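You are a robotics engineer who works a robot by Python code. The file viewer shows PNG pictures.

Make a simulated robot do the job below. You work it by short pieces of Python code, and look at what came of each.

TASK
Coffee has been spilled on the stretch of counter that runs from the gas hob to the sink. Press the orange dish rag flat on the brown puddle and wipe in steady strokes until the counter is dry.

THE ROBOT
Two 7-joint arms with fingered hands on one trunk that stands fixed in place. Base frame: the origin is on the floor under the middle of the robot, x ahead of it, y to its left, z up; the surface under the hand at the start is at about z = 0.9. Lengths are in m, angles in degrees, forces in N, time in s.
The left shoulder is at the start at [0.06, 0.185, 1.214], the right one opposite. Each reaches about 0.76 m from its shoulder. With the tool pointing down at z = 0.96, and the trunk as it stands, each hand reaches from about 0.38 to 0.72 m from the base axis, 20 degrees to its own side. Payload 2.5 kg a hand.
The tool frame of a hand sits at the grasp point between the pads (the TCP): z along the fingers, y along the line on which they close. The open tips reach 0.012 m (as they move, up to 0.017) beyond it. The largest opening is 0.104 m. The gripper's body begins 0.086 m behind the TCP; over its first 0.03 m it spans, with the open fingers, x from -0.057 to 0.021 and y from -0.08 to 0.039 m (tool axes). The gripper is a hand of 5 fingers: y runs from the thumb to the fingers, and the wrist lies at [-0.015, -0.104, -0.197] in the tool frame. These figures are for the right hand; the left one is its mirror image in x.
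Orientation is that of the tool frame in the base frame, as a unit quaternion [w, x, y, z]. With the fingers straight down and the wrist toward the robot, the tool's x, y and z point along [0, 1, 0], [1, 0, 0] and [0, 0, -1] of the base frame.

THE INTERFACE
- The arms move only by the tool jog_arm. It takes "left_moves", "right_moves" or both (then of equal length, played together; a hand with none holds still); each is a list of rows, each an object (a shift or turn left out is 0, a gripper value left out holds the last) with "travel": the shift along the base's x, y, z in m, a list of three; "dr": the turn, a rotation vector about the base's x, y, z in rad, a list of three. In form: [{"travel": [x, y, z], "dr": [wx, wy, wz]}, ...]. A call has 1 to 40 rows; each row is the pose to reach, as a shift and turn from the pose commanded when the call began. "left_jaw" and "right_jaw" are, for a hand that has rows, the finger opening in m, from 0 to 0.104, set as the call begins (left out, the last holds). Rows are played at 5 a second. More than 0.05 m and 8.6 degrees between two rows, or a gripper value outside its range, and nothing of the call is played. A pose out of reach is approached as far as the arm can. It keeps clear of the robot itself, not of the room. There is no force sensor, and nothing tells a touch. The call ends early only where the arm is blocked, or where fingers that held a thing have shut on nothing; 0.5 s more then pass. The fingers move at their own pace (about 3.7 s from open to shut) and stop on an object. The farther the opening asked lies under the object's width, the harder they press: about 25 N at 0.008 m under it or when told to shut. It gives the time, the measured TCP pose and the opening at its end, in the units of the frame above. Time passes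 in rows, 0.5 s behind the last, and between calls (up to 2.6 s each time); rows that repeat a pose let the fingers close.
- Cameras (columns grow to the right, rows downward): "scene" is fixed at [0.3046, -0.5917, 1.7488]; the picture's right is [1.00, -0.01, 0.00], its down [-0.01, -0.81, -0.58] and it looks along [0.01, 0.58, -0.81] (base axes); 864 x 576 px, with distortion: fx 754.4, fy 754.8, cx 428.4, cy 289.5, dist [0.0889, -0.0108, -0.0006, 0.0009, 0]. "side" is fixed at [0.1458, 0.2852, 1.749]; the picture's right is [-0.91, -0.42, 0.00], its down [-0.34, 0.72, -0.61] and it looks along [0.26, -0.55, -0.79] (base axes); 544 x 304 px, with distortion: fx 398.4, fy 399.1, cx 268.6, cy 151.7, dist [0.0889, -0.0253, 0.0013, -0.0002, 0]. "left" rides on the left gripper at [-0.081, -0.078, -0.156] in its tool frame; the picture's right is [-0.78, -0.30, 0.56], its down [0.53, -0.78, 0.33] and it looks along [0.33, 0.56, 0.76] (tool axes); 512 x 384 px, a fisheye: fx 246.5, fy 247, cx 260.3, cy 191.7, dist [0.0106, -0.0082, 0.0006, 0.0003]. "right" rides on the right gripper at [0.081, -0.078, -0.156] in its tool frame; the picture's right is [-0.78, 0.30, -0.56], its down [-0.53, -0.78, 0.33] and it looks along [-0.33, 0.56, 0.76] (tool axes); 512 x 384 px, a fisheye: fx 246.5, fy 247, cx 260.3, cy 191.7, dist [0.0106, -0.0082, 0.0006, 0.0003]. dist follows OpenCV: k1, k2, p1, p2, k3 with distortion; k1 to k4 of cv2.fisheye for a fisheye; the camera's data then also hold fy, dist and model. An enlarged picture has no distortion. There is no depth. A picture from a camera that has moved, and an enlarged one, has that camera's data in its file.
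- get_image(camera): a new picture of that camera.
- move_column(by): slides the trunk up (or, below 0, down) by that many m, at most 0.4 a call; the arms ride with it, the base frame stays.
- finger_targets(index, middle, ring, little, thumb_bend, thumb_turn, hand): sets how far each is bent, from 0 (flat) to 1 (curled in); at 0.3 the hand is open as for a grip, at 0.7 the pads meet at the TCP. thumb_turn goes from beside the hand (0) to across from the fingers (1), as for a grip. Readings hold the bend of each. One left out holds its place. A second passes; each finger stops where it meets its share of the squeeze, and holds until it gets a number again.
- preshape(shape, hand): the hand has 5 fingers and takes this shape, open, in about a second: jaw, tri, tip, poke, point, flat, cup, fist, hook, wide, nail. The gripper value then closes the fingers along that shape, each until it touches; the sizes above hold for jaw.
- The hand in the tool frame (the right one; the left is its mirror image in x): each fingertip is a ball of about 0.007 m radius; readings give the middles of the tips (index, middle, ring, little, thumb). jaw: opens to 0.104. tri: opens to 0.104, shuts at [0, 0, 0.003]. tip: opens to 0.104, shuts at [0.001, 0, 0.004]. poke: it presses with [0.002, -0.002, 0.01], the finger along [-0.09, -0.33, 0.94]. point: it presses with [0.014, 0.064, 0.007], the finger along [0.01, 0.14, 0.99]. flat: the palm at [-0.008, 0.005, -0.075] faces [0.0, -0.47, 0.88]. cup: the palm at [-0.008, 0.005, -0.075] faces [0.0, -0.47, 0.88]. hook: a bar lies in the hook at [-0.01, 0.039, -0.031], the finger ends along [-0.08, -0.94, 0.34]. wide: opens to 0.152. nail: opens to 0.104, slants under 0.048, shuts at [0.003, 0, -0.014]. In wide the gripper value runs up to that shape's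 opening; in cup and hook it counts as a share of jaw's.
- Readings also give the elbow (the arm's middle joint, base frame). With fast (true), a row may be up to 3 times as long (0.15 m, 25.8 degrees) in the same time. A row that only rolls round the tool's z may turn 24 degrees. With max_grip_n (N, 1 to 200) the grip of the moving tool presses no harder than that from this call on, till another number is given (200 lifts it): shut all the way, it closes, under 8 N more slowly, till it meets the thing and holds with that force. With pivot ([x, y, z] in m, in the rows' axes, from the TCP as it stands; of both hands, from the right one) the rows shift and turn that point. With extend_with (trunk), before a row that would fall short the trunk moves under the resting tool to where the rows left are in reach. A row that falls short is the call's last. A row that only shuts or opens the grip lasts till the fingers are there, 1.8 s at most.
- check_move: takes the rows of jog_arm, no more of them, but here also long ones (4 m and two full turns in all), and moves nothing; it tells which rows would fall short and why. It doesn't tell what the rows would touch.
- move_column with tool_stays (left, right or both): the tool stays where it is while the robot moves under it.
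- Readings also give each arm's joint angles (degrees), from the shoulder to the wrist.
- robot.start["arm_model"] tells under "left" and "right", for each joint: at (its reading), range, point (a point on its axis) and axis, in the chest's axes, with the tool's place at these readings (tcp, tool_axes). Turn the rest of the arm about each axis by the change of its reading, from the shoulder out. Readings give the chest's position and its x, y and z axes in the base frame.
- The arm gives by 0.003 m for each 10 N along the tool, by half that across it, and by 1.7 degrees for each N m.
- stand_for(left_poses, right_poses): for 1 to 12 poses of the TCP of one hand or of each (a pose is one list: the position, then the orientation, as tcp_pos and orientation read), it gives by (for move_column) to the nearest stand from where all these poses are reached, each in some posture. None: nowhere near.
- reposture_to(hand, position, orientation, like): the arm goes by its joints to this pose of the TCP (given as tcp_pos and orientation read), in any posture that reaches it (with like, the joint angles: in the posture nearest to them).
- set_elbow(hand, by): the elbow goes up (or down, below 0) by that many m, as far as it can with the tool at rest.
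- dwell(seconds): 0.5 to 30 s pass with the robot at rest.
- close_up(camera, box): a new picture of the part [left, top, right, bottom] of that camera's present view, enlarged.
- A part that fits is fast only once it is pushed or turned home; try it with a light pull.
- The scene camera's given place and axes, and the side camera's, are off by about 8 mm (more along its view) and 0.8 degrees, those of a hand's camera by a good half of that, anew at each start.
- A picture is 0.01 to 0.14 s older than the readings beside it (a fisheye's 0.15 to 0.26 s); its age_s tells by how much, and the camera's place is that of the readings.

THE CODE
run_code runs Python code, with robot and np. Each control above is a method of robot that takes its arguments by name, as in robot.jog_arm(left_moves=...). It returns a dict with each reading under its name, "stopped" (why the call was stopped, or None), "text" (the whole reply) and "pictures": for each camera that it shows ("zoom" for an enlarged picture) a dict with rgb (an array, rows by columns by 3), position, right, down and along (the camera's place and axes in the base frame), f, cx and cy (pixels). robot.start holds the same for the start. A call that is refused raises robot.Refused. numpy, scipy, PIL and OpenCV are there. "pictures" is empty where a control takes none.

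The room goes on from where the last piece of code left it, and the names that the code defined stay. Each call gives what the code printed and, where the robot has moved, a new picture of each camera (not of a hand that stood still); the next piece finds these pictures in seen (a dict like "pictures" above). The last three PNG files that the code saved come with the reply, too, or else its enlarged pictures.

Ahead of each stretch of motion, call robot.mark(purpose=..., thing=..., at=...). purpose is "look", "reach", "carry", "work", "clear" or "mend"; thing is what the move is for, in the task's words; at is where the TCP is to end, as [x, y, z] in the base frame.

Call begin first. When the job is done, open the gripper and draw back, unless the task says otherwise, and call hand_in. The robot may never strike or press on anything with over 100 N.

Request:
begin()

```text
The code runs in /workdir/runs/start0.
time_s: 0.0
left_tcp_pos: [0.5289, 0.0575, 1.2788]
left_orientation: [0.0, 0.707, 0.707, 0.0]
left_gripper_width: 0.1041
left_shape: jaw
left_bend: [0.3, 0.3, 0.3, 0.3, 0.3, 0.97]
left_fingertips: [[-0.0057, 0.0576, 0.0028], [0.0111, 0.0588, 0.0034], [0.0281, 0.0601, -0.0003], [0.0433, 0.0564, -0.0187], [0.0001, -0.0594, 0.0012]]
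left_joint angles: [100.4, 7.5, -40.7, 67.7, 43.9, -115.2, 37.3]
left_elbow: [0.3236, 0.2074, 1.2777]
right_tcp_pos: [0.2882, -0.3318, 1.1059]
right_orientation: [0.0, 0.707, 0.707, -0.001]
right_gripper_width: 0.1041
right_shape: jaw
right_bend: [0.3, 0.3, 0.3, 0.3, 0.3, 0.97]
right_fingertips: [[0.0053, 0.0579, 0.0032], [-0.0111, 0.0596, 0.0047], [-0.0283, 0.0587, 0.0002], [-0.0431, 0.0564, -0.0191], [-0.0003, -0.0589, 0.0023]]
right_joint angles: [-20.5, 63.0, 65.5, 139.1, 84.4, -104.0, 24.5]
right_elbow: [0.0313, -0.4332, 1.1116]
trunk travel left (down, up): [-0.609, 0.331]
chest position: [-0.0005, 0.0005, 1.2152]
chest axes: [[1.0, 0.0, 0.0], [0.0, 1.0, 0.0], [0.0, 0.0, 1.0]]
at 0 s; pictures: scene, right, left, side
```

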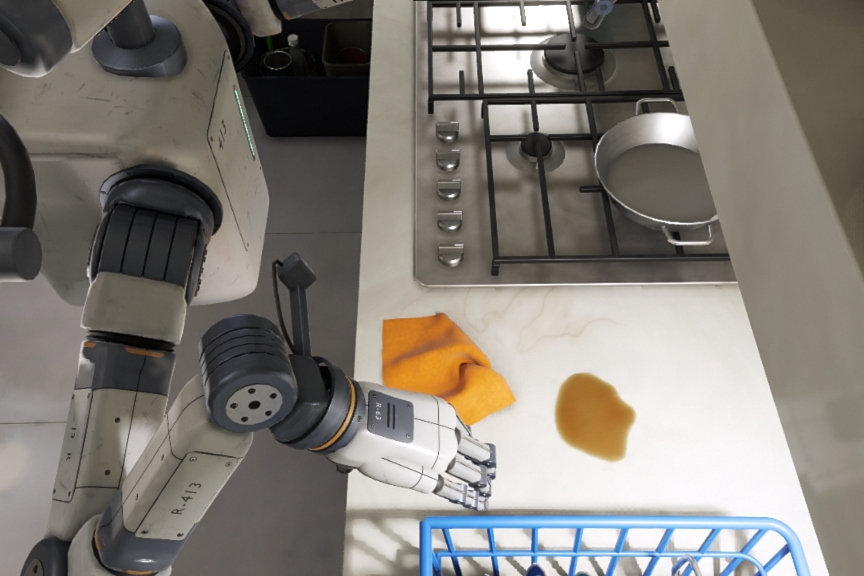

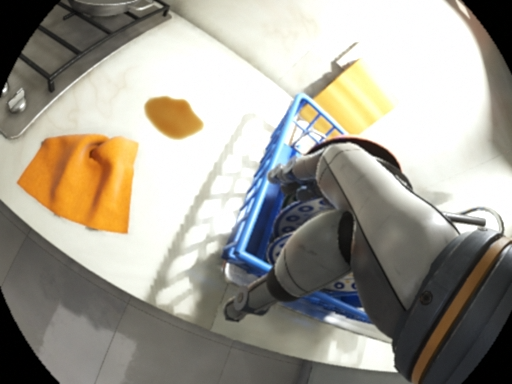

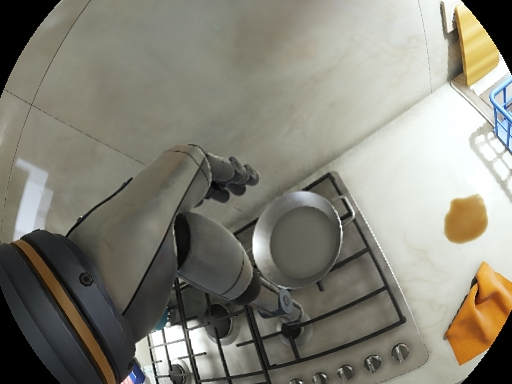

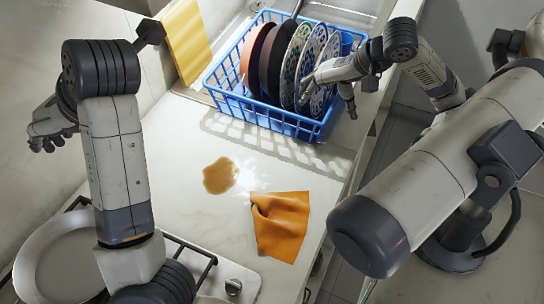

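```python
from PIL import Image
import cv2
print(robot.start.keys())
for k,p in robot.start['pictures'].items():
    print(k,{a:(b if a!='rgb' else b.shape) for a,b in p.items()})
print(robot.start['arm_model'])
z1=robot.close_up(camera='scene',box=[360,290,660,490])
z2=robot.close_up(camera='side',box=[190,140,330,280])
z3=robot.close_up(camera='right',box=[0,80,220,250])
for i,z in enumerate([z1,z2,z3]):
    p=z['pictures']['zoom']; print({a:(b if a!='rgb' else b.shape) for a,b in p.items()})
    Image.fromarray(p['rgb']).save(f'z{i}.png')
```

```text
dict_keys(['stopped', 'text', 'time_s', 'left_tcp_pos', 'left_orientation', 'left_gripper_width', 'left_shape', 'left_bend', 'left_fingertips', 'left_joint angles', 'left_elbow', 'right_tcp_pos', 'right_orientation', 'right_gripper_width', 'right_shape', 'right_bend', 'right_fingertips', 'right_joint angles', 'right_elbow', 'trunk travel left (down, up)', 'chest position', 'chest axes', 'pictures', 'arm_model'])
scene {'position': array([ 0.3046, -0.5917,  1.7488]), 'right': array([ 0.9999, -0.015 ,  0.    ]), 'down': array([-0.0122, -0.8148, -0.5796]), 'along': array([ 0.0087,  0.5796, -0.8149]), 'f': 754.4, 'cx': 428.4, 'cy': 289.5, 'fy': 754.8, 'dist': array([ 0.0889, -0.0108, -0.0006,  0.0009,  0.    ]), 'model': 'radial', 'age_s': 0.083, 'rgb': (576, 864, 3)}
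right {'position': array([ 0.2113, -0.2484,  1.2599]), 'right': array([ 0.2957, -0.7761,  0.5571]), 'down': array([-0.7766, -0.5348, -0.3328]), 'along': array([ 0.5562, -0.3342, -0.7609]), 'f': 246.5, 'cx': 260.3, 'cy': 191.7, 'fy': 247.0, 'dist': array([ 0.0106, -0.0082,  0.0006,  0.0003]), 'model': 'fisheye', 'age_s': 0.206, 'rgb': (384, 512, 3)}
left {'position': array([ 0.4507, -0.0244,  1.4347]), 'right': array([-0.2953, -0.7771, -0.5558]), 'down': array([-0.7783,  0.5331, -0.3318]), 'along': array([ 0.5542,  0.3345, -0.7622]), 'f': 246.5, 'cx': 260.3, 'cy': 191.7, 'fy': 247.0, 'dist': array([ 0.0106, -0.0082,  0.0006,  0.0003]), 'model': 'fisheye', 'age_s': 0.172, 'rgb': (384, 512, 3)}
side {'position': array([0.1458, 0.2852, 1.749 ]), 'right': array([-0.9056, -0.424 ,  0.    ]), 'down': array([-0.3364,  0.7185, -0.6088]), 'along': array([ 0.2581, -0.5513, -0.7934]), 'f': 398.4, 'cx': 268.6, 'cy': 151.7, 'fy': 399.1, 'dist': array([ 0.0889, -0.0253,  0.0013, -0.0002,  0.    ]), 'model': 'radial', 'age_s': 0.084, 'rgb': (304, 544, 3)}
{'left': {'at': [100.45, 7.52, -40.68, 67.7, 43.87, -115.17, 37.29], 'range': [[-66.0, 170.0], [-23.0, 147.0], [-147.0, 147.0], [2.0, 144.0], [-164.0, 164.0], [-115.0, 115.0], [-172.0, 172.0]], 'point': [[0.06, 0.1262, 0.0], [0.06, 0.185, 0.0], [0.139, 0.1956, 0.0146], [0.3222, 0.2074, 0.0638], [0.3673, 0.1691, 0.1256], [0.4239, 0.0722, 0.2622], [0.457, 0.0722, 0.2182]], 'axis': [[0.0, -1.0, 0.0], [-0.1813, 0.0, 0.9834], [-0.975, -0.1309, -0.1798], [0.2159, -0.7518, -0.623], [-0.3204, 0.5482, -0.7725], [-0.4836, -0.7959, -0.3642], [-0.601, -0.0006, 0.7993]], 'slides': [False, False, False, False, False, False, False], 'tcp': [0.5282, 0.0573, 0.0648], 'tool_axes': [[-0.0008, 1.0, 0.0002], [1.0, 0.0008, -0.0011], [-0.0011, 0.0002, -1.0]]},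 'right': {'at': [-20.47, 63.01, 65.52, 139.08, 84.43, -103.95, 24.52], 'range': [[-66.0, 170.0], [-23.0, 147.0], [-147.0, 147.0], [2.0, 144.0], [-164.0, 164.0], [-115.0, 115.0], [-172.0, 172.0]], 'point': [[0.06, -0.1262, 0.0], [0.06, -0.185, 0.0], [0.0471, -0.2572, -0.0344], [0.0306, -0.4339, -0.1025], [0.0853, -0.4183, -0.0385], [0.1843, -0.3471, 0.0895], [0.2174, -0.347, 0.0455]], 'axis': [[0.0, -1.0, 0.0], [-0.9368, 0.0, 0.3498], [-0.1587, -0.8911, -0.4251], [-0.7234, -0.1881, 0.6643], [0.56, 0.4028, 0.7239], [0.3316, -0.9098, 0.2497], [0.6018, 0.0001, -0.7987]], 'slides': [False, False, False, False, False, False, False], 'tcp': [0.2887, -0.332, -0.1078], 'tool_axes': [[-0.0002, 1.0, 0.0], [1.0, 0.0002, 0.0], [0.0, 0.0, -1.0]]}}
{'position': array([ 0.3046, -0.5917,  1.7488]), 'right': array([ 0.9999, -0.015 ,  0.    ]), 'down': array([-0.0122, -0.8148, -0.5796]), 'along': array([ 0.0087,  0.5796, -0.8149]), 'f': 2186.9, 'cx': 198.3, 'cy': -1.5, 'age_s': 0.083, 'rgb': (576, 864, 3)}
{'position': array([0.1458, 0.2852, 1.749 ]), 'right': array([-0.9056, -0.424 ,  0.    ]), 'down': array([-0.3364,  0.7185, -0.6088]), 'along': array([ 0.2581, -0.5513, -0.7934]), 'f': 883.8, 'cx': 290.8, 'cy': 25.9, 'age_s': 0.084, 'rgb': (307, 544, 3)}
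{'position': array([ 0.2113, -0.2484,  1.2599]), 'right': array([ 0.2957, -0.7761,  0.5571]), 'down': array([-0.7766, -0.5348, -0.3328]), 'along': array([ 0.5562, -0.3342, -0.7609]), 'f': 200.7, 'cx': 430.1, 'cy': 430.1, 'age_s': 0.206, 'rgb': (512, 512, 3)}
at 0 s; pictures: z0.png, z1.png, z2.png
```

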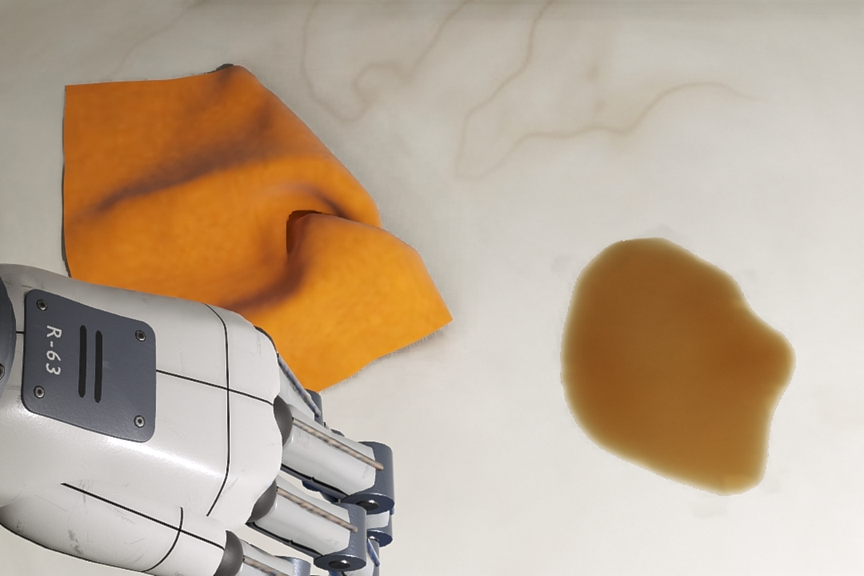

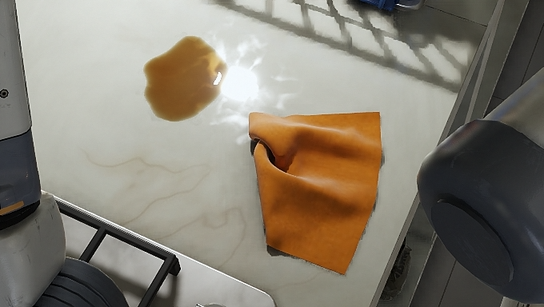

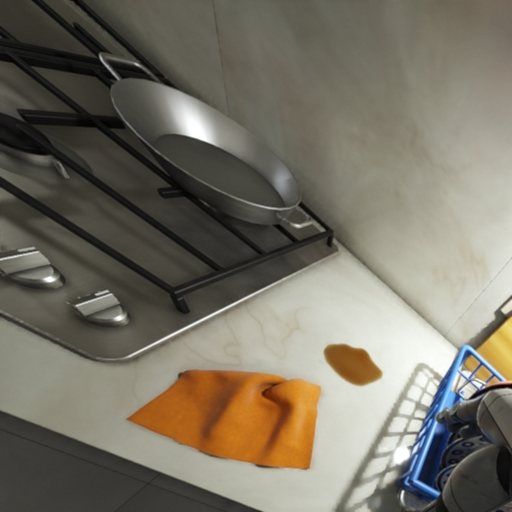

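```python
def K_(p): return np.array([[p['f'],0,p['cx']],[0,p.get('fy',p['f']),p['cy']],[0,0,1.]])
def R_(p): return np.array([p['right'],p['down'],p['along']])
def ray(p,uv):
    uv=np.array(uv,float).reshape(-1,1,2)
    if p.get('model')=='fisheye': n=cv2.fisheye.undistortPoints(uv,K_(p),np.array(p['dist']))
    else: n=cv2.undistortPoints(uv,K_(p),np.array(p.get('dist',np.zeros(5))))
    n=n.reshape(-1,2); d=np.c_[n,np.ones(len(n))]@R_(p)
    return d/np.linalg.norm(d,axis=1,keepdims=True)
def onz(p,uv,z=0.9):
    d=ray(p,uv); o=np.array(p['position']); return o+d*((z-o[2])/d[:,2:3])
def proj(p,X):
    c=(np.array(X,float).reshape(-1,3)-np.array(p['position']))@R_(p).T
    if p.get('model')=='fisheye':
        r=np.hypot(c[:,0],c[:,1]); th=np.arctan2(r,c[:,2]); k=p['dist']
        td=th*(1+k[0]*th**2+k[1]*th**4+k[2]*th**6+k[3]*th**8)
        n=c[:,:2]*(td/np.maximum(r,1e-9))[:,None]
    else:
        n=c[:,:2]/c[:,2:3]; k=p.get('dist',np.zeros(5)); r2=(n**2).sum(1); x,y=n.T
        s=1+k[0]*r2+k[1]*r2**2
        n=np.c_[x*s+2*k[2]*x*y+k[3]*(r2+2*x*x), y*s+k[2]*(r2+2*y*y)+2*k[3]*x*y]
    return n*[p['f'],p.get('fy',p['f'])]+[p['cx'],p['cy']]
def tri(obs):
    A=np.zeros((3,3));b=np.zeros(3)
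    for p,uv in obs:
        d=ray(p,uv)[0];M=np.eye(3)-np.outer(d,d);A+=M;b+=M@np.array(p['position'])
    X=np.linalg.solve(A,b)
    return X.round(4),[np.round(proj(p,X)[0]-uv,1) for p,uv in obs]
def ortho(p,z=0.9,xr=(0.15,0.75),yr=(-0.4,0.1),res=0.001,grid=True):
    xs=np.arange(xr[0],xr[1],res);ys=np.arange(yr[1],yr[0],-res)
    X,Y=np.meshgrid(xs,ys);uv=proj(p,np.c_[X.ravel(),Y.ravel(),np.full(X.size,z)]).astype(np.float32)
    im=cv2.remap(p['rgb'],uv[:,0].reshape(X.shape),uv[:,1].reshape(X.shape),cv2.INTER_CUBIC).copy()
    if grid:
        for x in np.arange(np.ceil(xr[0]/0.05-1e-6)*0.05,xr[1],0.05):
            c=int(round((x-xr[0])/res)); cv2.line(im,(c,0),(c,im.shape[0]),(0,160,0),1); cv2.putText(im,f'{x:.2f}',(c+2,12),0,0.35,(255,0,0))
        for y in np.arange(np.ceil(yr[0]/0.05-1e-6)*0.05,yr[1],0.05):
            r=int(round((yr[1]-y)/res)); cv2.line(im,(0,r),(im.shape[1],r),(0,160,0),1); cv2.putText(im,f'{y:.2f}',(2,r-2),0,0.35,(255,0,0))
    return im
S=robot.start['pictures']
Z1,Z2,Z3=[z['pictures']['zoom'] for z in (z1,z2,z3)]
print('corner near hob', tri([(Z1,(66,86)),(Z2,(345,275)),(Z3,(128,419)),(S['left'],(460,364))]))
print('corner by puddle', tri([(Z1,(452,321)),(Z2,(250,113)),(Z3,(321,387))]))
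print('corner front/rack', tri([(Z2,(380,112)),(Z3,(309,469))]))
print('corner hob back', tri([(Z1,(236,66)),(Z2,(267,247)),(Z3,(184,371)),(S['left'],(446,335))]))
print('fold', tri([(Z1,(300,212)),(Z2,(280,168)),(Z3,(265,391))]))
ims=[ortho(S[k]) for k in ('scene','side','right','left')]
Image.fromarray(np.vstack([np.hstack(ims[:2]),np.hstack(ims[2:])])).save('o.png')
```

```text
corner near hob (array([ 0.2444, -0.0479,  0.9061]), [array([-16.9,  13.2]), array([-1.9, -6.8]), array([-9.8, -2.7]), array([-2.9, -1.3])])
corner by puddle (array([ 0.4136, -0.1706,  0.9071]), [array([-12.6,  14.4]), array([-3.2, -2.2]), array([-2.4, -2.9])])
corner front/rack (array([ 0.281 , -0.2388,  0.8968]), [array([-1. , -0.5]), array([-0.6,  0.7])])
corner hob back (array([ 0.3222, -0.0408,  0.9111]), [array([-17.4,  12.1]), array([ 2.5, -6.1]), array([-5.2, -4. ]), array([-3.9, -2. ])])
fold (array([ 0.3519, -0.1196,  0.913 ]), [array([-9.7, 13.6]), array([-3.3, -2.1]), array([-3.8, -2.9])])
at 0 s; pictures: o.png
```

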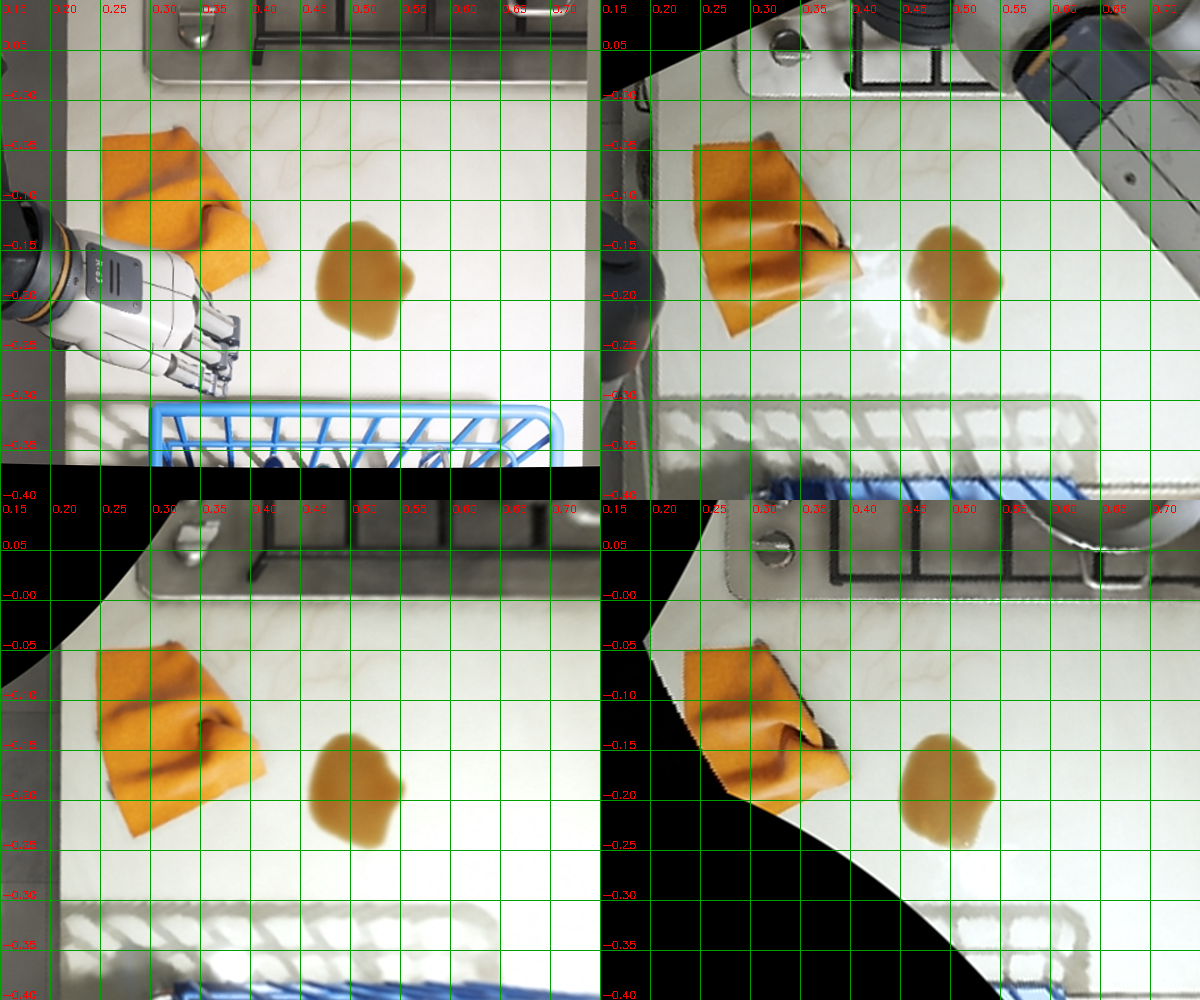

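```python
ims=[ortho(S[k],xr=(0.1,1.0),yr=(-0.55,0.2),res=0.0015) for k in ('scene','side','right','left')]
Image.fromarray(np.vstack([np.hstack(ims[:2]),np.hstack(ims[2:])])).save('o.png')
a=robot.close_up(camera='side',box=[225,180,335,270])['pictures']['zoom']
b=robot.close_up(camera='side',box=[180,0,400,160])['pictures']['zoom']
c=robot.close_up(camera='right',box=[40,120,150,240])['pictures']['zoom']
d=robot.close_up(camera='left',box=[430,250,512,370])['pictures']['zoom']
print(a['rgb'].shape,b['rgb'].shape,c['rgb'].shape,d['rgb'].shape)
Image.fromarray(cv2.resize(np.vstack([a['rgb'],b['rgb']]),None,fx=2,fy=2,interpolation=cv2.INTER_CUBIC)).save('a.png')
Image.fromarray(np.hstack([c['rgb'],d['rgb']])).save('b.png')
```

```text
(307, 544, 3) (307, 544, 3) (512, 512, 3) (512, 512, 3)
at 0 s; pictures: o.png, a.png, b.png
```

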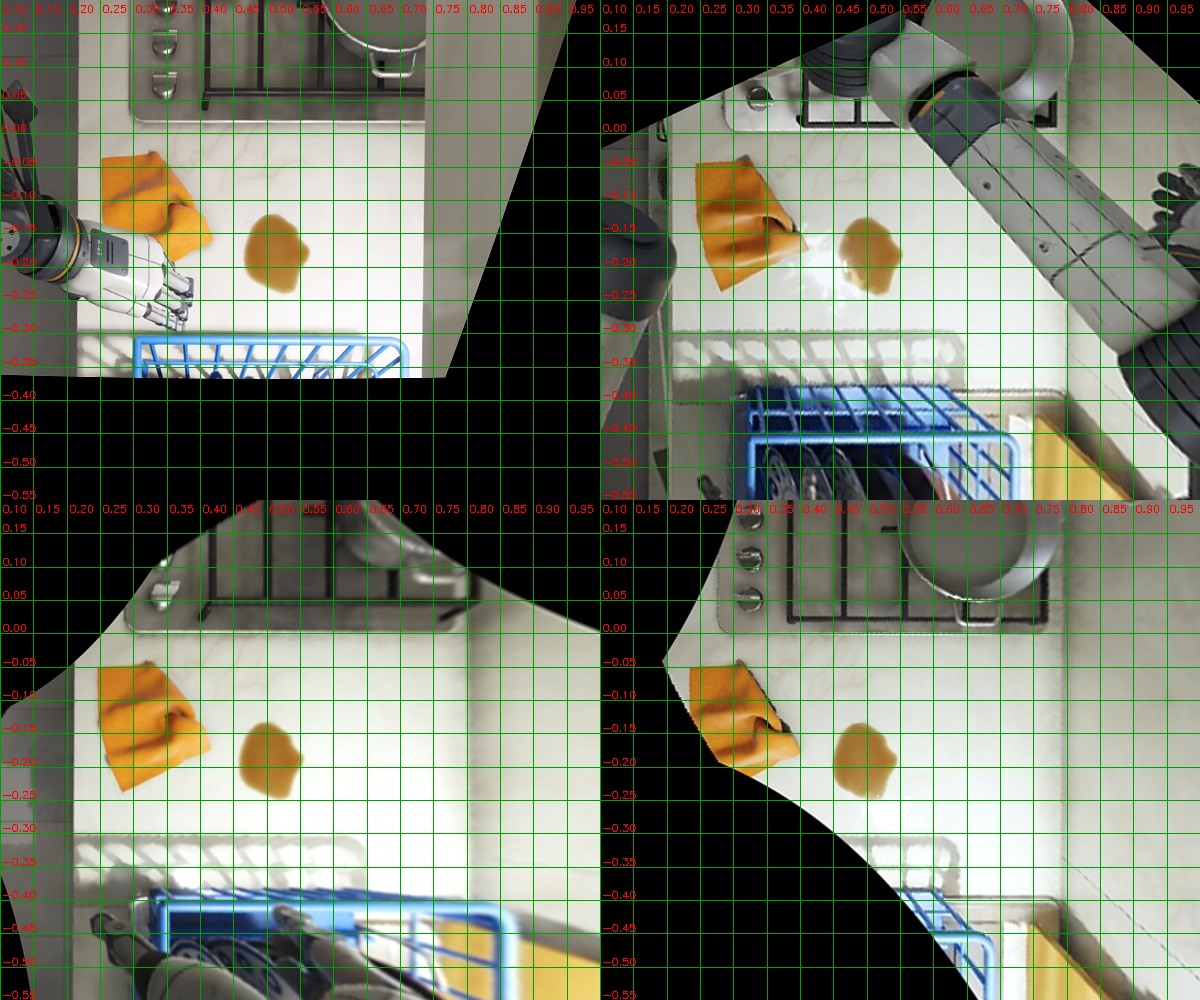

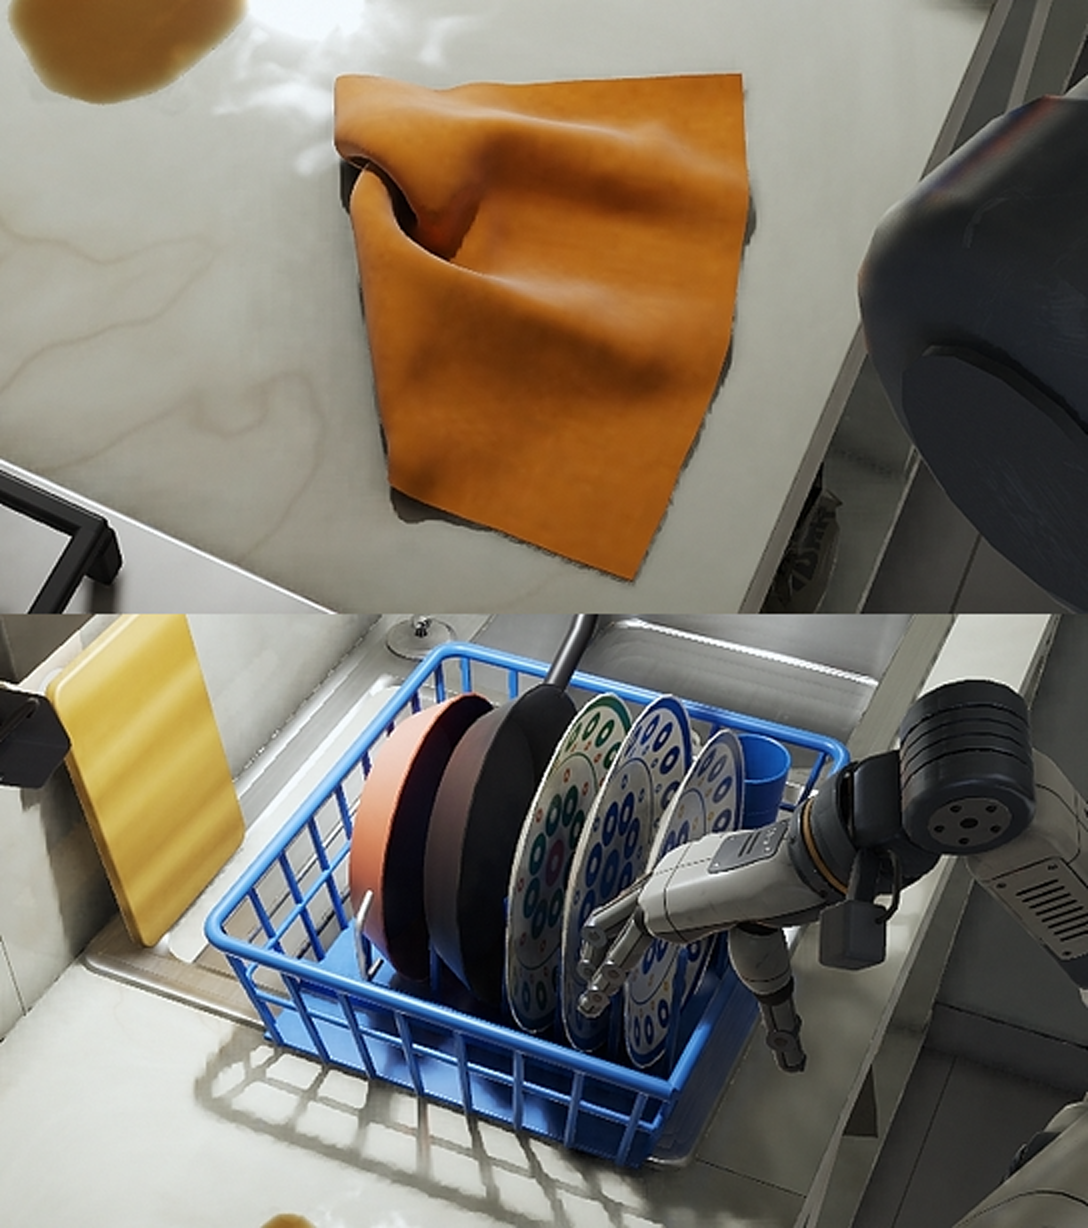

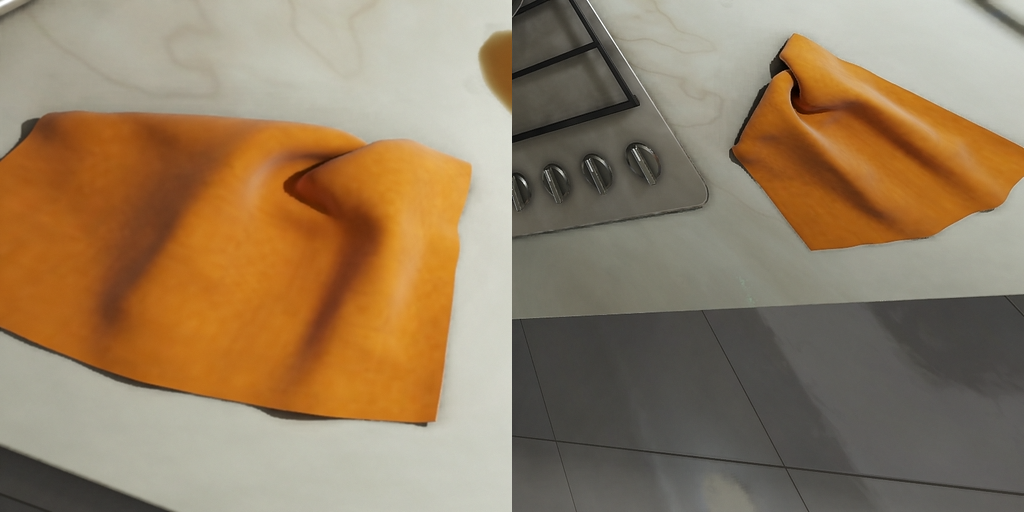

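```python
from scipy.spatial.transform import Rotation as Ro, Slerp
print('rack near corner',tri([(S['scene'],(427,523)),(S['side'],(322,124)),(S['right'],(228,254))]))
print('rack far corner',tri([(S['scene'],(783,527)),(S['side'],(204,82)),(S['right'],(301,97))]))
R0=Ro.from_matrix(np.array([[0,1,0],[1,0,0],[0,0,-1.]]).T)
def q2R(q): return Ro.from_quat([q[1],q[2],q[3],q[0]])
def R2q(R): q=R.as_quat(); return [q[3],q[0],q[1],q[2]]
def ori(yaw,tilt,roll=0): return Ro.from_euler('z',yaw,degrees=True)*Ro.from_euler('x',roll,degrees=True)*Ro.from_euler('y',-tilt,degrees=True)*R0
tipT=np.array([-0.011,0.104,-0.021])
cp=np.array(robot.start['right_tcp_pos']);cR=q2R(robot.start['right_orientation'])
def pose(tip,yaw,tilt):
    R=ori(yaw,tilt); return np.array(tip)-R.apply(tipT),R
def rows_of(ps): return [{'travel':(p-cp).tolist(),'dr':(R*cR.inv()).as_rotvec().tolist()} for p,R in ps]
W=[([0.34,-0.15,1.0],42,15),([0.335,-0.135,0.912],42,15),([0.5,-0.19,0.912],10,15),([0.6,-0.19,0.912],10,15),([0.42,-0.14,0.912],20,15),([0.6,-0.24,0.912],0,15),([0.42,-0.24,0.912],0,15)]
ps=[pose(*w) for w in W]
for p,R in ps: print(p.round(3),'wrist',(p+R.apply([-0.015,-0.104,-0.197])).round(3),'cam',(p+R.apply([0.081,-0.078,-0.156])).round(3))
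r=robot.check_move(right_moves=rows_of(ps)); print(r)
```

```text
rack near corner (array([ 0.3011, -0.3495,  1.0174]), [array([-5.9,  0.6]), array([-0.6,  1.8]), array([ 5.2, -3.8])])
rack far corner (array([ 0.6387, -0.3602,  1.0196]), [array([-4.3,  5.9]), array([-0.5, -0.3]), array([-0.6, -2.8])])
[ 0.262 -0.205  0.953] wrist [ 0.16  -0.318  1.116] cam [ 0.122 -0.223  1.083]
[ 0.257 -0.19   0.865] wrist [ 0.155 -0.303  1.028] cam [ 0.117 -0.208  0.995]
[ 0.405 -0.196  0.865] wrist [ 0.258 -0.237  1.028] cam [ 0.276 -0.136  0.995]
[ 0.505 -0.196  0.865] wrist [ 0.358 -0.237  1.028] cam [ 0.376 -0.136  0.995]
[ 0.327 -0.162  0.865] wrist [ 0.19  -0.228  1.028] cam [ 0.191 -0.126  0.995]
[ 0.505 -0.229  0.865] wrist [ 0.354 -0.244  1.028] cam [ 0.389 -0.148  0.995]
[ 0.325 -0.229  0.865] wrist [ 0.174 -0.244  1.028] cam [ 0.209 -0.148  0.995]
{'stopped': None, 'text': 'right hand would fall short: row 1, 2, 3 (row 1: joint 4 at its end (1 is at the shoulder); short by 0.164 m and 36.0 degrees; another posture of the arm reaches the last pose; with extend_with the robot looks for a place from which the rows are in reach)\nright fingertips at the last pose, as now bent (base frame): [[0.382, -0.223, 0.877], [0.384, -0.24, 0.877], [0.382, -0.257, 0.88], [0.376, -0.272, 0.898], [0.269, -0.229, 0.848]]', 'right hand would fall short': 'row 1, 2, 3 (row 1: joint 4 at its end (1 is at the shoulder); short by 0.164 m and 36.0 degrees; another posture of the arm reaches the last pose; with extend_with the robot looks for a place from which the rows are in reach)', 'right fingertips at the last pose, as now bent (base frame)': [[0.382, -0.223, 0.877], [0.384, -0.24, 0.877], [0.382, -0.257, 0.88], [0.376, -0.272, 0.898], [0.269, -0.229, 0.848]], 'pictures': {}}
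at 0 s; pictures: scene, side
```

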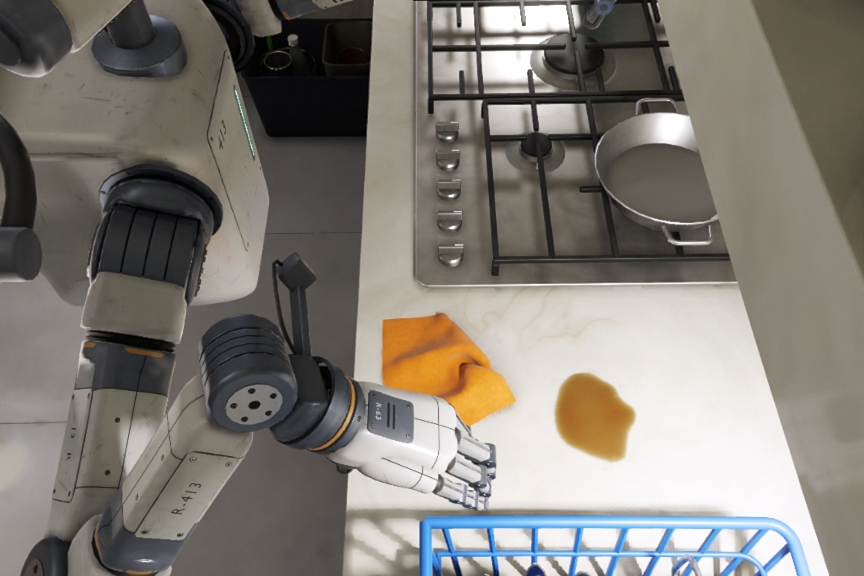

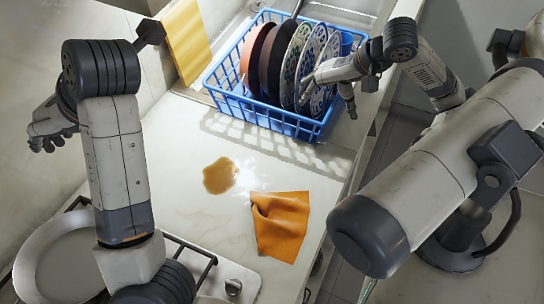

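```python
WR=np.array([-0.015,-0.104,-0.197]); SH=np.array([0.06,-0.185,1.214])
def approach(tip,yaw,tilt,n=12,dmin=0.222):
    p1,R1=pose(tip,yaw,tilt); w0=cp+cR.apply(WR); w1=p1+R1.apply(WR)
    sl=Slerp([0,1],Ro.concatenate([cR,R1])); out=[]
    for i in range(1,n+1):
        s=i/n; s=s*s*(3-2*s); R=sl(s); w=w0+(w1-w0)*s
        d=w-SH; h=np.hypot(d[0],d[1]); hm=np.sqrt(max(dmin**2-d[2]**2,0))
        if h<hm: w[:2]=SH[:2]+d[:2]*hm/h
        out.append((w-R.apply(WR),R))
    return out
for yaw in (35,45,55):
  for tilt in (15,):
    ps=approach([0.335,-0.135,0.912],yaw,tilt)
    ps2=ps+[pose(*w) for w in W[2:]]
    r=robot.check_move(right_moves=rows_of(ps2)); print(yaw,tilt,r['text'].split('\n')[0])
for p,R in approach([0.335,-0.135,0.912],45,15): print((p+R.apply(tipT)).round(3),(p+R.apply(WR)).round(3))
```

```text
35 15 every row is in reach
45 15 every row is in reach
55 15 every row is in reach
[ 0.394 -0.341  1.122] [ 0.186 -0.348  1.298]
[ 0.399 -0.335  1.11 ] [ 0.189 -0.352  1.283]
[ 0.405 -0.324  1.092] [ 0.193 -0.357  1.26 ]
[ 0.409 -0.308  1.07 ] [ 0.196 -0.359  1.232]
[ 0.409 -0.287  1.045] [ 0.197 -0.359  1.2  ]
[ 0.403 -0.26   1.018] [ 0.194 -0.355  1.166]
[ 0.391 -0.23   0.992] [ 0.188 -0.346  1.132]
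[ 0.374 -0.197  0.967] [ 0.179 -0.333  1.099]
[ 0.354 -0.164  0.945] [ 0.167 -0.317  1.071]
[ 0.344 -0.149  0.928] [ 0.165 -0.315  1.049]
[ 0.338 -0.139  0.916] [ 0.164 -0.313  1.034]
[ 0.335 -0.135  0.912] [ 0.164 -0.312  1.028]
at 0 s; pictures: scene, side
```

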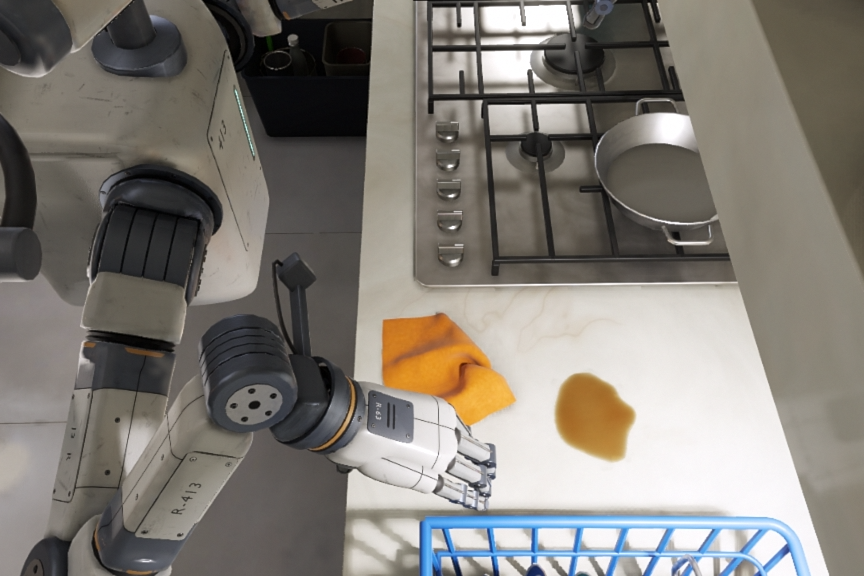

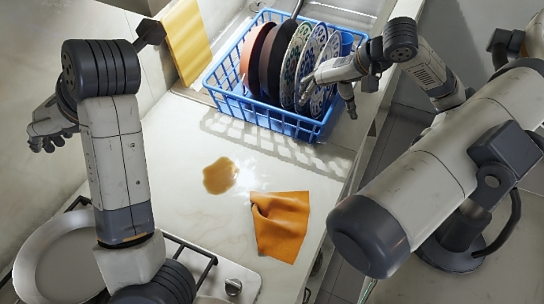

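```python
robot.mark(purpose='reach',thing='orange dish rag',at=[0.26,-0.19,0.87])
r=robot.preshape(shape='flat',hand='right'); print(r['text'])
a=robot.close_up(camera='side',box=[280,10,440,130])['pictures']['zoom']
b=robot.close_up(camera='scene',box=[250,300,600,540])['pictures']['zoom']
```

```text
time_s: 0.9
left_tcp_pos: [0.5289, 0.0576, 1.2788]
left_orientation: [0.0, 0.707, 0.707, 0.0]
left_gripper_width: 0.1041
left_shape: jaw
left_bend: [0.3, 0.3, 0.3, 0.3, 0.3, 0.97]
left_fingertips: [[-0.0057, 0.0576, 0.0028], [0.0111, 0.0588, 0.0034], [0.0281, 0.0601, -0.0003], [0.0433, 0.0564, -0.0187], [0.0001, -0.0594, 0.0012]]
left_joint angles: [100.4, 7.5, -40.7, 67.7, 43.9, -115.2, 37.3]
left_elbow: [0.3236, 0.2074, 1.2777]
right_tcp_pos: [0.2882, -0.3318, 1.1059]
right_orientation: [0.0, 0.707, 0.707, -0.001]
right_gripper_width: 0.0002
right_shape: flat
right_bend: [0.01, 0.02, 0.02, 0.04, 0.32, 0.09]
right_fingertips: [[0.0113, 0.0937, -0.0217], [-0.0108, 0.1042, -0.0181], [-0.0323, 0.0956, -0.0213], [-0.0523, 0.0736, -0.032], [0.0491, 0.0511, -0.0435]]
right_joint angles: [-20.5, 63.0, 65.5, 139.1, 84.4, -104.0, 24.5]
right_elbow: [0.0313, -0.4332, 1.1116]
trunk travel left (down, up): [-0.609, 0.331]
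chest position: [-0.0005, 0.0005, 1.2152]
chest axes: [[1.0, 0.0, 0.0], [0.0, 1.0, 0.0], [0.0, 0.0, 1.0]]
at 1 s; pictures: scene, right, side, 016_zoom.png, 017_zoom.png
```

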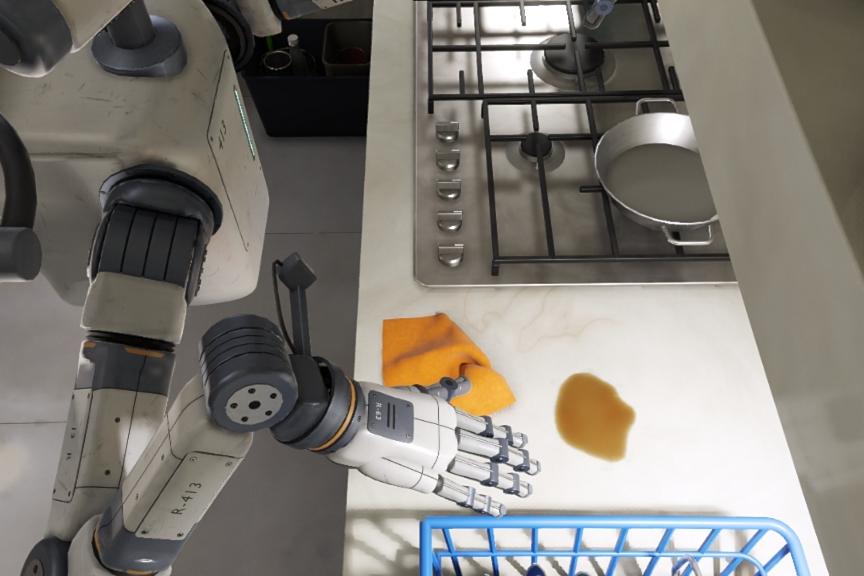

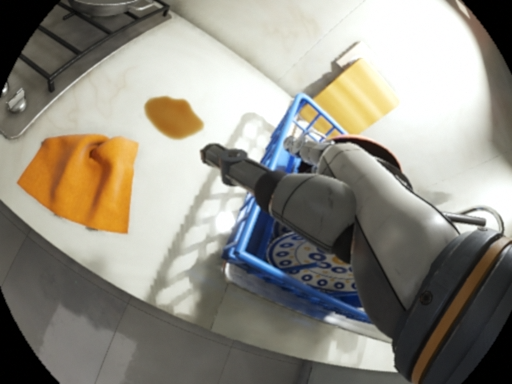

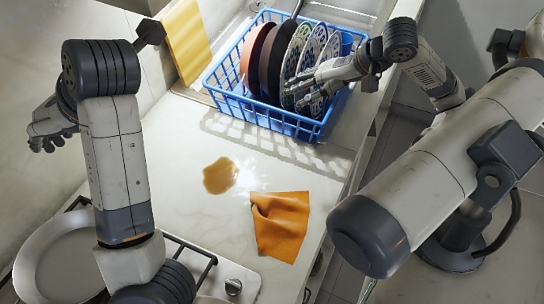

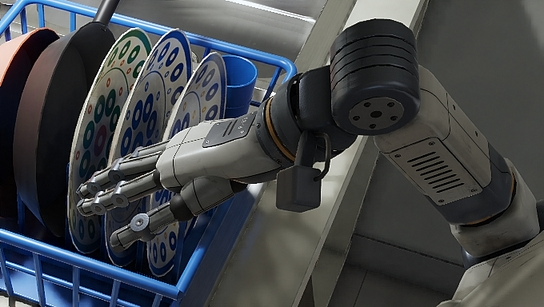

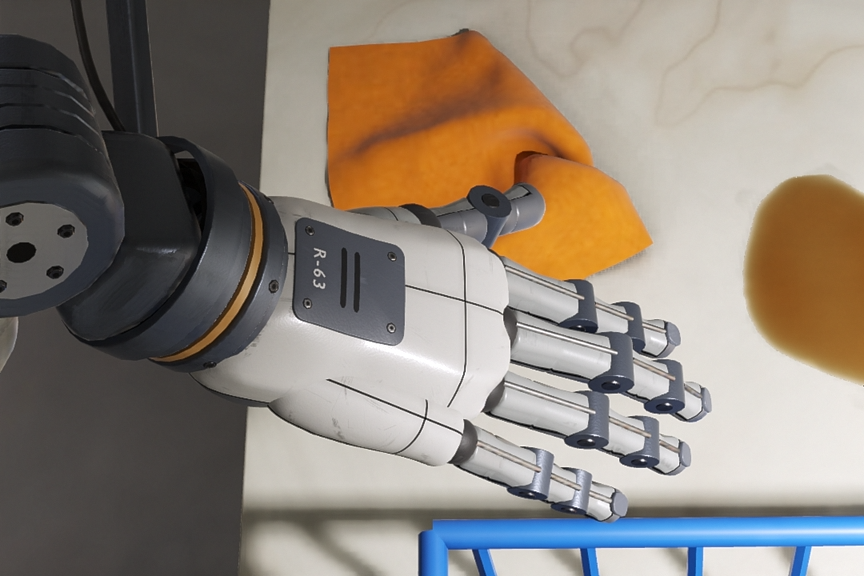

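```python
P=seen
def totool(X): return cR.inv().apply(np.array(X)-cp).round(4)
X,e=tri([(P['right'],(312,207)),(a,(208,192))]); print('thenar',totool(X),e,np.linalg.norm(X-P['right']['position']))
d=ray(P['right'],[(318,175),(303,237)]); print('radius',np.linalg.norm(X-P['right']['position'])*np.sin(np.arccos(d[0]@d[1])/2))
X,e=tri([(P['right'],(212,155)),(a,(119,238))]); print('thumb tip',totool(X),e)
X,e=tri([(P['right'],(270,190)),(a,(181,206))]); print('thumb mcp',totool(X),e)
ax=np.array([0,0.6018,0.7987]);u=np.array([1.,0,0]);v=np.cross(ax,u)
out=[]
for p in (a,b):
    im=cv2.resize(p['rgb'],None,fx=1088/p['rgb'].shape[1],fy=1088/p['rgb'].shape[1]);k=1088/p['rgb'].shape[1]
    for s,rad,col in ((0.085,0.04,(255,0,0)),(0.07,0.04,(0,255,0))):
        t=np.linspace(0,6.28,40);pts=WR+s*ax+rad*(np.outer(np.cos(t),u)+np.outer(np.sin(t),v))
        for q in proj(p,cp+cR.apply(pts)): cv2.circle(im,(int(q[0]*k),int(q[1]*k)),2,col,-1)
    for q in proj(p,cp+cR.apply(np.vstack([r['right_fingertips'],WR,[0.081,-0.078,-0.156]]))): cv2.circle(im,(int(q[0]*k),int(q[1]*k)),3,(255,0,255),-1)
    out.append(im)
Image.fromarray(np.vstack(out)).save('a.png')
```

```text
thenar [ 0.0191 -0.0095 -0.0791] [array([ 6.8, -0.8]), array([-0.2,  4.3])] 0.11952932694531494
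radius 0.015268854396046024
thumb tip [ 0.0608  0.0365 -0.0294] [array([ 21.5, -13.7]), array([10.3, 18.8])]
thumb mcp [ 0.0307  0.0042 -0.0615] [array([14.9, -5.8]), array([ 2.7, 10.7])]
at 1 s; pictures: a.png
```

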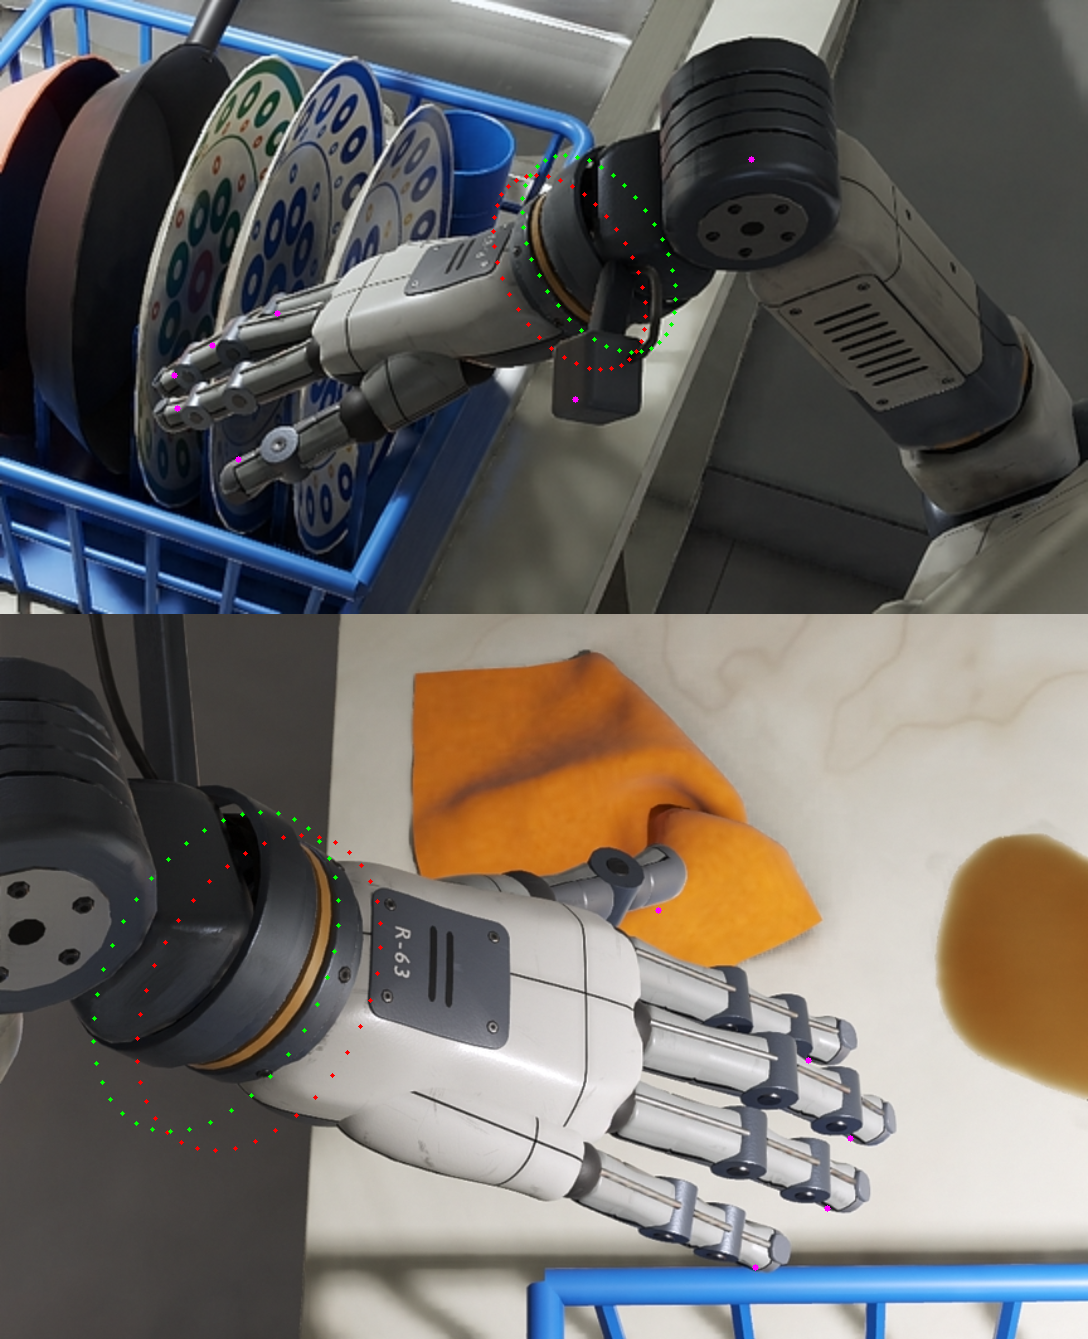

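```python
TIPS=np.array(r['right_fingertips']); tipT=TIPS[1].copy()
def approach(tip,yaw,tilt,n=14,dmin=0.222):
    p1,R1=pose(tip,yaw,tilt); w0=cp+cR.apply(WR); w1=p1+R1.apply(WR)
    sl=Slerp([0,1],Ro.concatenate([cR,R1])); out=[]
    sm=lambda s:(lambda t:t*t*(3-2*t))(min(max(s,0),1))
    for i in range(1,n+1):
        s=i/n; R=sl(sm(s/0.75)); w=w0+(w1-w0)*[sm(s/0.75),sm(s/0.75),sm(s)]
        d=w-SH; h=np.hypot(d[0],d[1]); hm=np.sqrt(max(dmin**2-d[2]**2,0))
        if h<hm: w[:2]=SH[:2]+d[:2]*hm/h
        out.append((w-R.apply(WR),R))
    return out
HP=np.vstack([TIPS,[[-0.06,0.02,-0.06],[-0.06,-0.02,-0.085],[-0.05,-0.06,-0.12],[-0.015,-0.084,-0.112],[-0.06,-0.104,-0.197],[-0.06,-0.07,-0.197],[-0.06,-0.104,-0.16]]])
def rackd(p,R):
    X=p+R.apply(HP); lo=np.array([0.29,-0.8,0.9]);hi=np.array([0.65,-0.345,1.03])
    return np.linalg.norm(np.maximum(np.maximum(lo-X,X-hi),0),axis=1).min()
ps=approach([0.343,-0.128,0.917],40,19)
for p,R in ps: print((p+R.apply(tipT)).round(3),(p+R.apply(WR)).round(3),round(rackd(p,R),3))
W2=[([0.343,-0.128,0.903],40,19),([0.42,-0.17,0.903],22,19),([0.5,-0.19,0.903],10,19),([0.62,-0.19,0.903],8,19),([0.42,-0.14,0.903],15,19),([0.62,-0.23,0.903],5,19),([0.42,-0.23,0.903],5,19)]
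print([round(rackd(*pose(*w)),3) for w in W2])
print(robot.check_move(right_moves=rows_of(ps+[pose(*w) for w in W2]))['text'])
```

```text
[ 0.395 -0.339  1.121] [ 0.185 -0.347  1.299] 0.092
[ 0.401 -0.331  1.115] [ 0.188 -0.351  1.287] 0.086
[ 0.408 -0.318  1.104] [ 0.192 -0.355  1.269] 0.077
[ 0.414 -0.299  1.091] [ 0.195 -0.358  1.247] 0.067
[ 0.416 -0.277  1.075] [ 0.197 -0.359  1.22 ] 0.056
[ 0.413 -0.252  1.057] [ 0.197 -0.358  1.191] 0.051
[ 0.405 -0.226  1.038] [ 0.195 -0.353  1.161] 0.041
[ 0.393 -0.199  1.017] [ 0.189 -0.345  1.13 ] 0.031
[ 0.378 -0.174  0.995] [ 0.181 -0.333  1.101] 0.045
[ 0.363 -0.153  0.973] [ 0.17  -0.319  1.075] 0.063
[ 0.349 -0.135  0.951] [ 0.156 -0.302  1.052] 0.084
[ 0.343 -0.128  0.933] [ 0.15  -0.295  1.034] 0.092
[ 0.343 -0.128  0.921] [ 0.15  -0.295  1.023] 0.092
[ 0.343 -0.128  0.917] [ 0.15  -0.295  1.018] 0.092
[np.float64(0.092), np.float64(0.074), np.float64(0.068), np.float64(0.071), np.float64(0.121), np.float64(0.044), np.float64(0.054)]
every row is in reach
right fingertips at the last pose, as now bent (base frame): [[0.408, -0.209, 0.904], [0.42, -0.23, 0.903], [0.413, -0.252, 0.903], [0.39, -0.275, 0.906], [0.357, -0.176, 0.911]]
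at 1 s; pictures: scene, side
```

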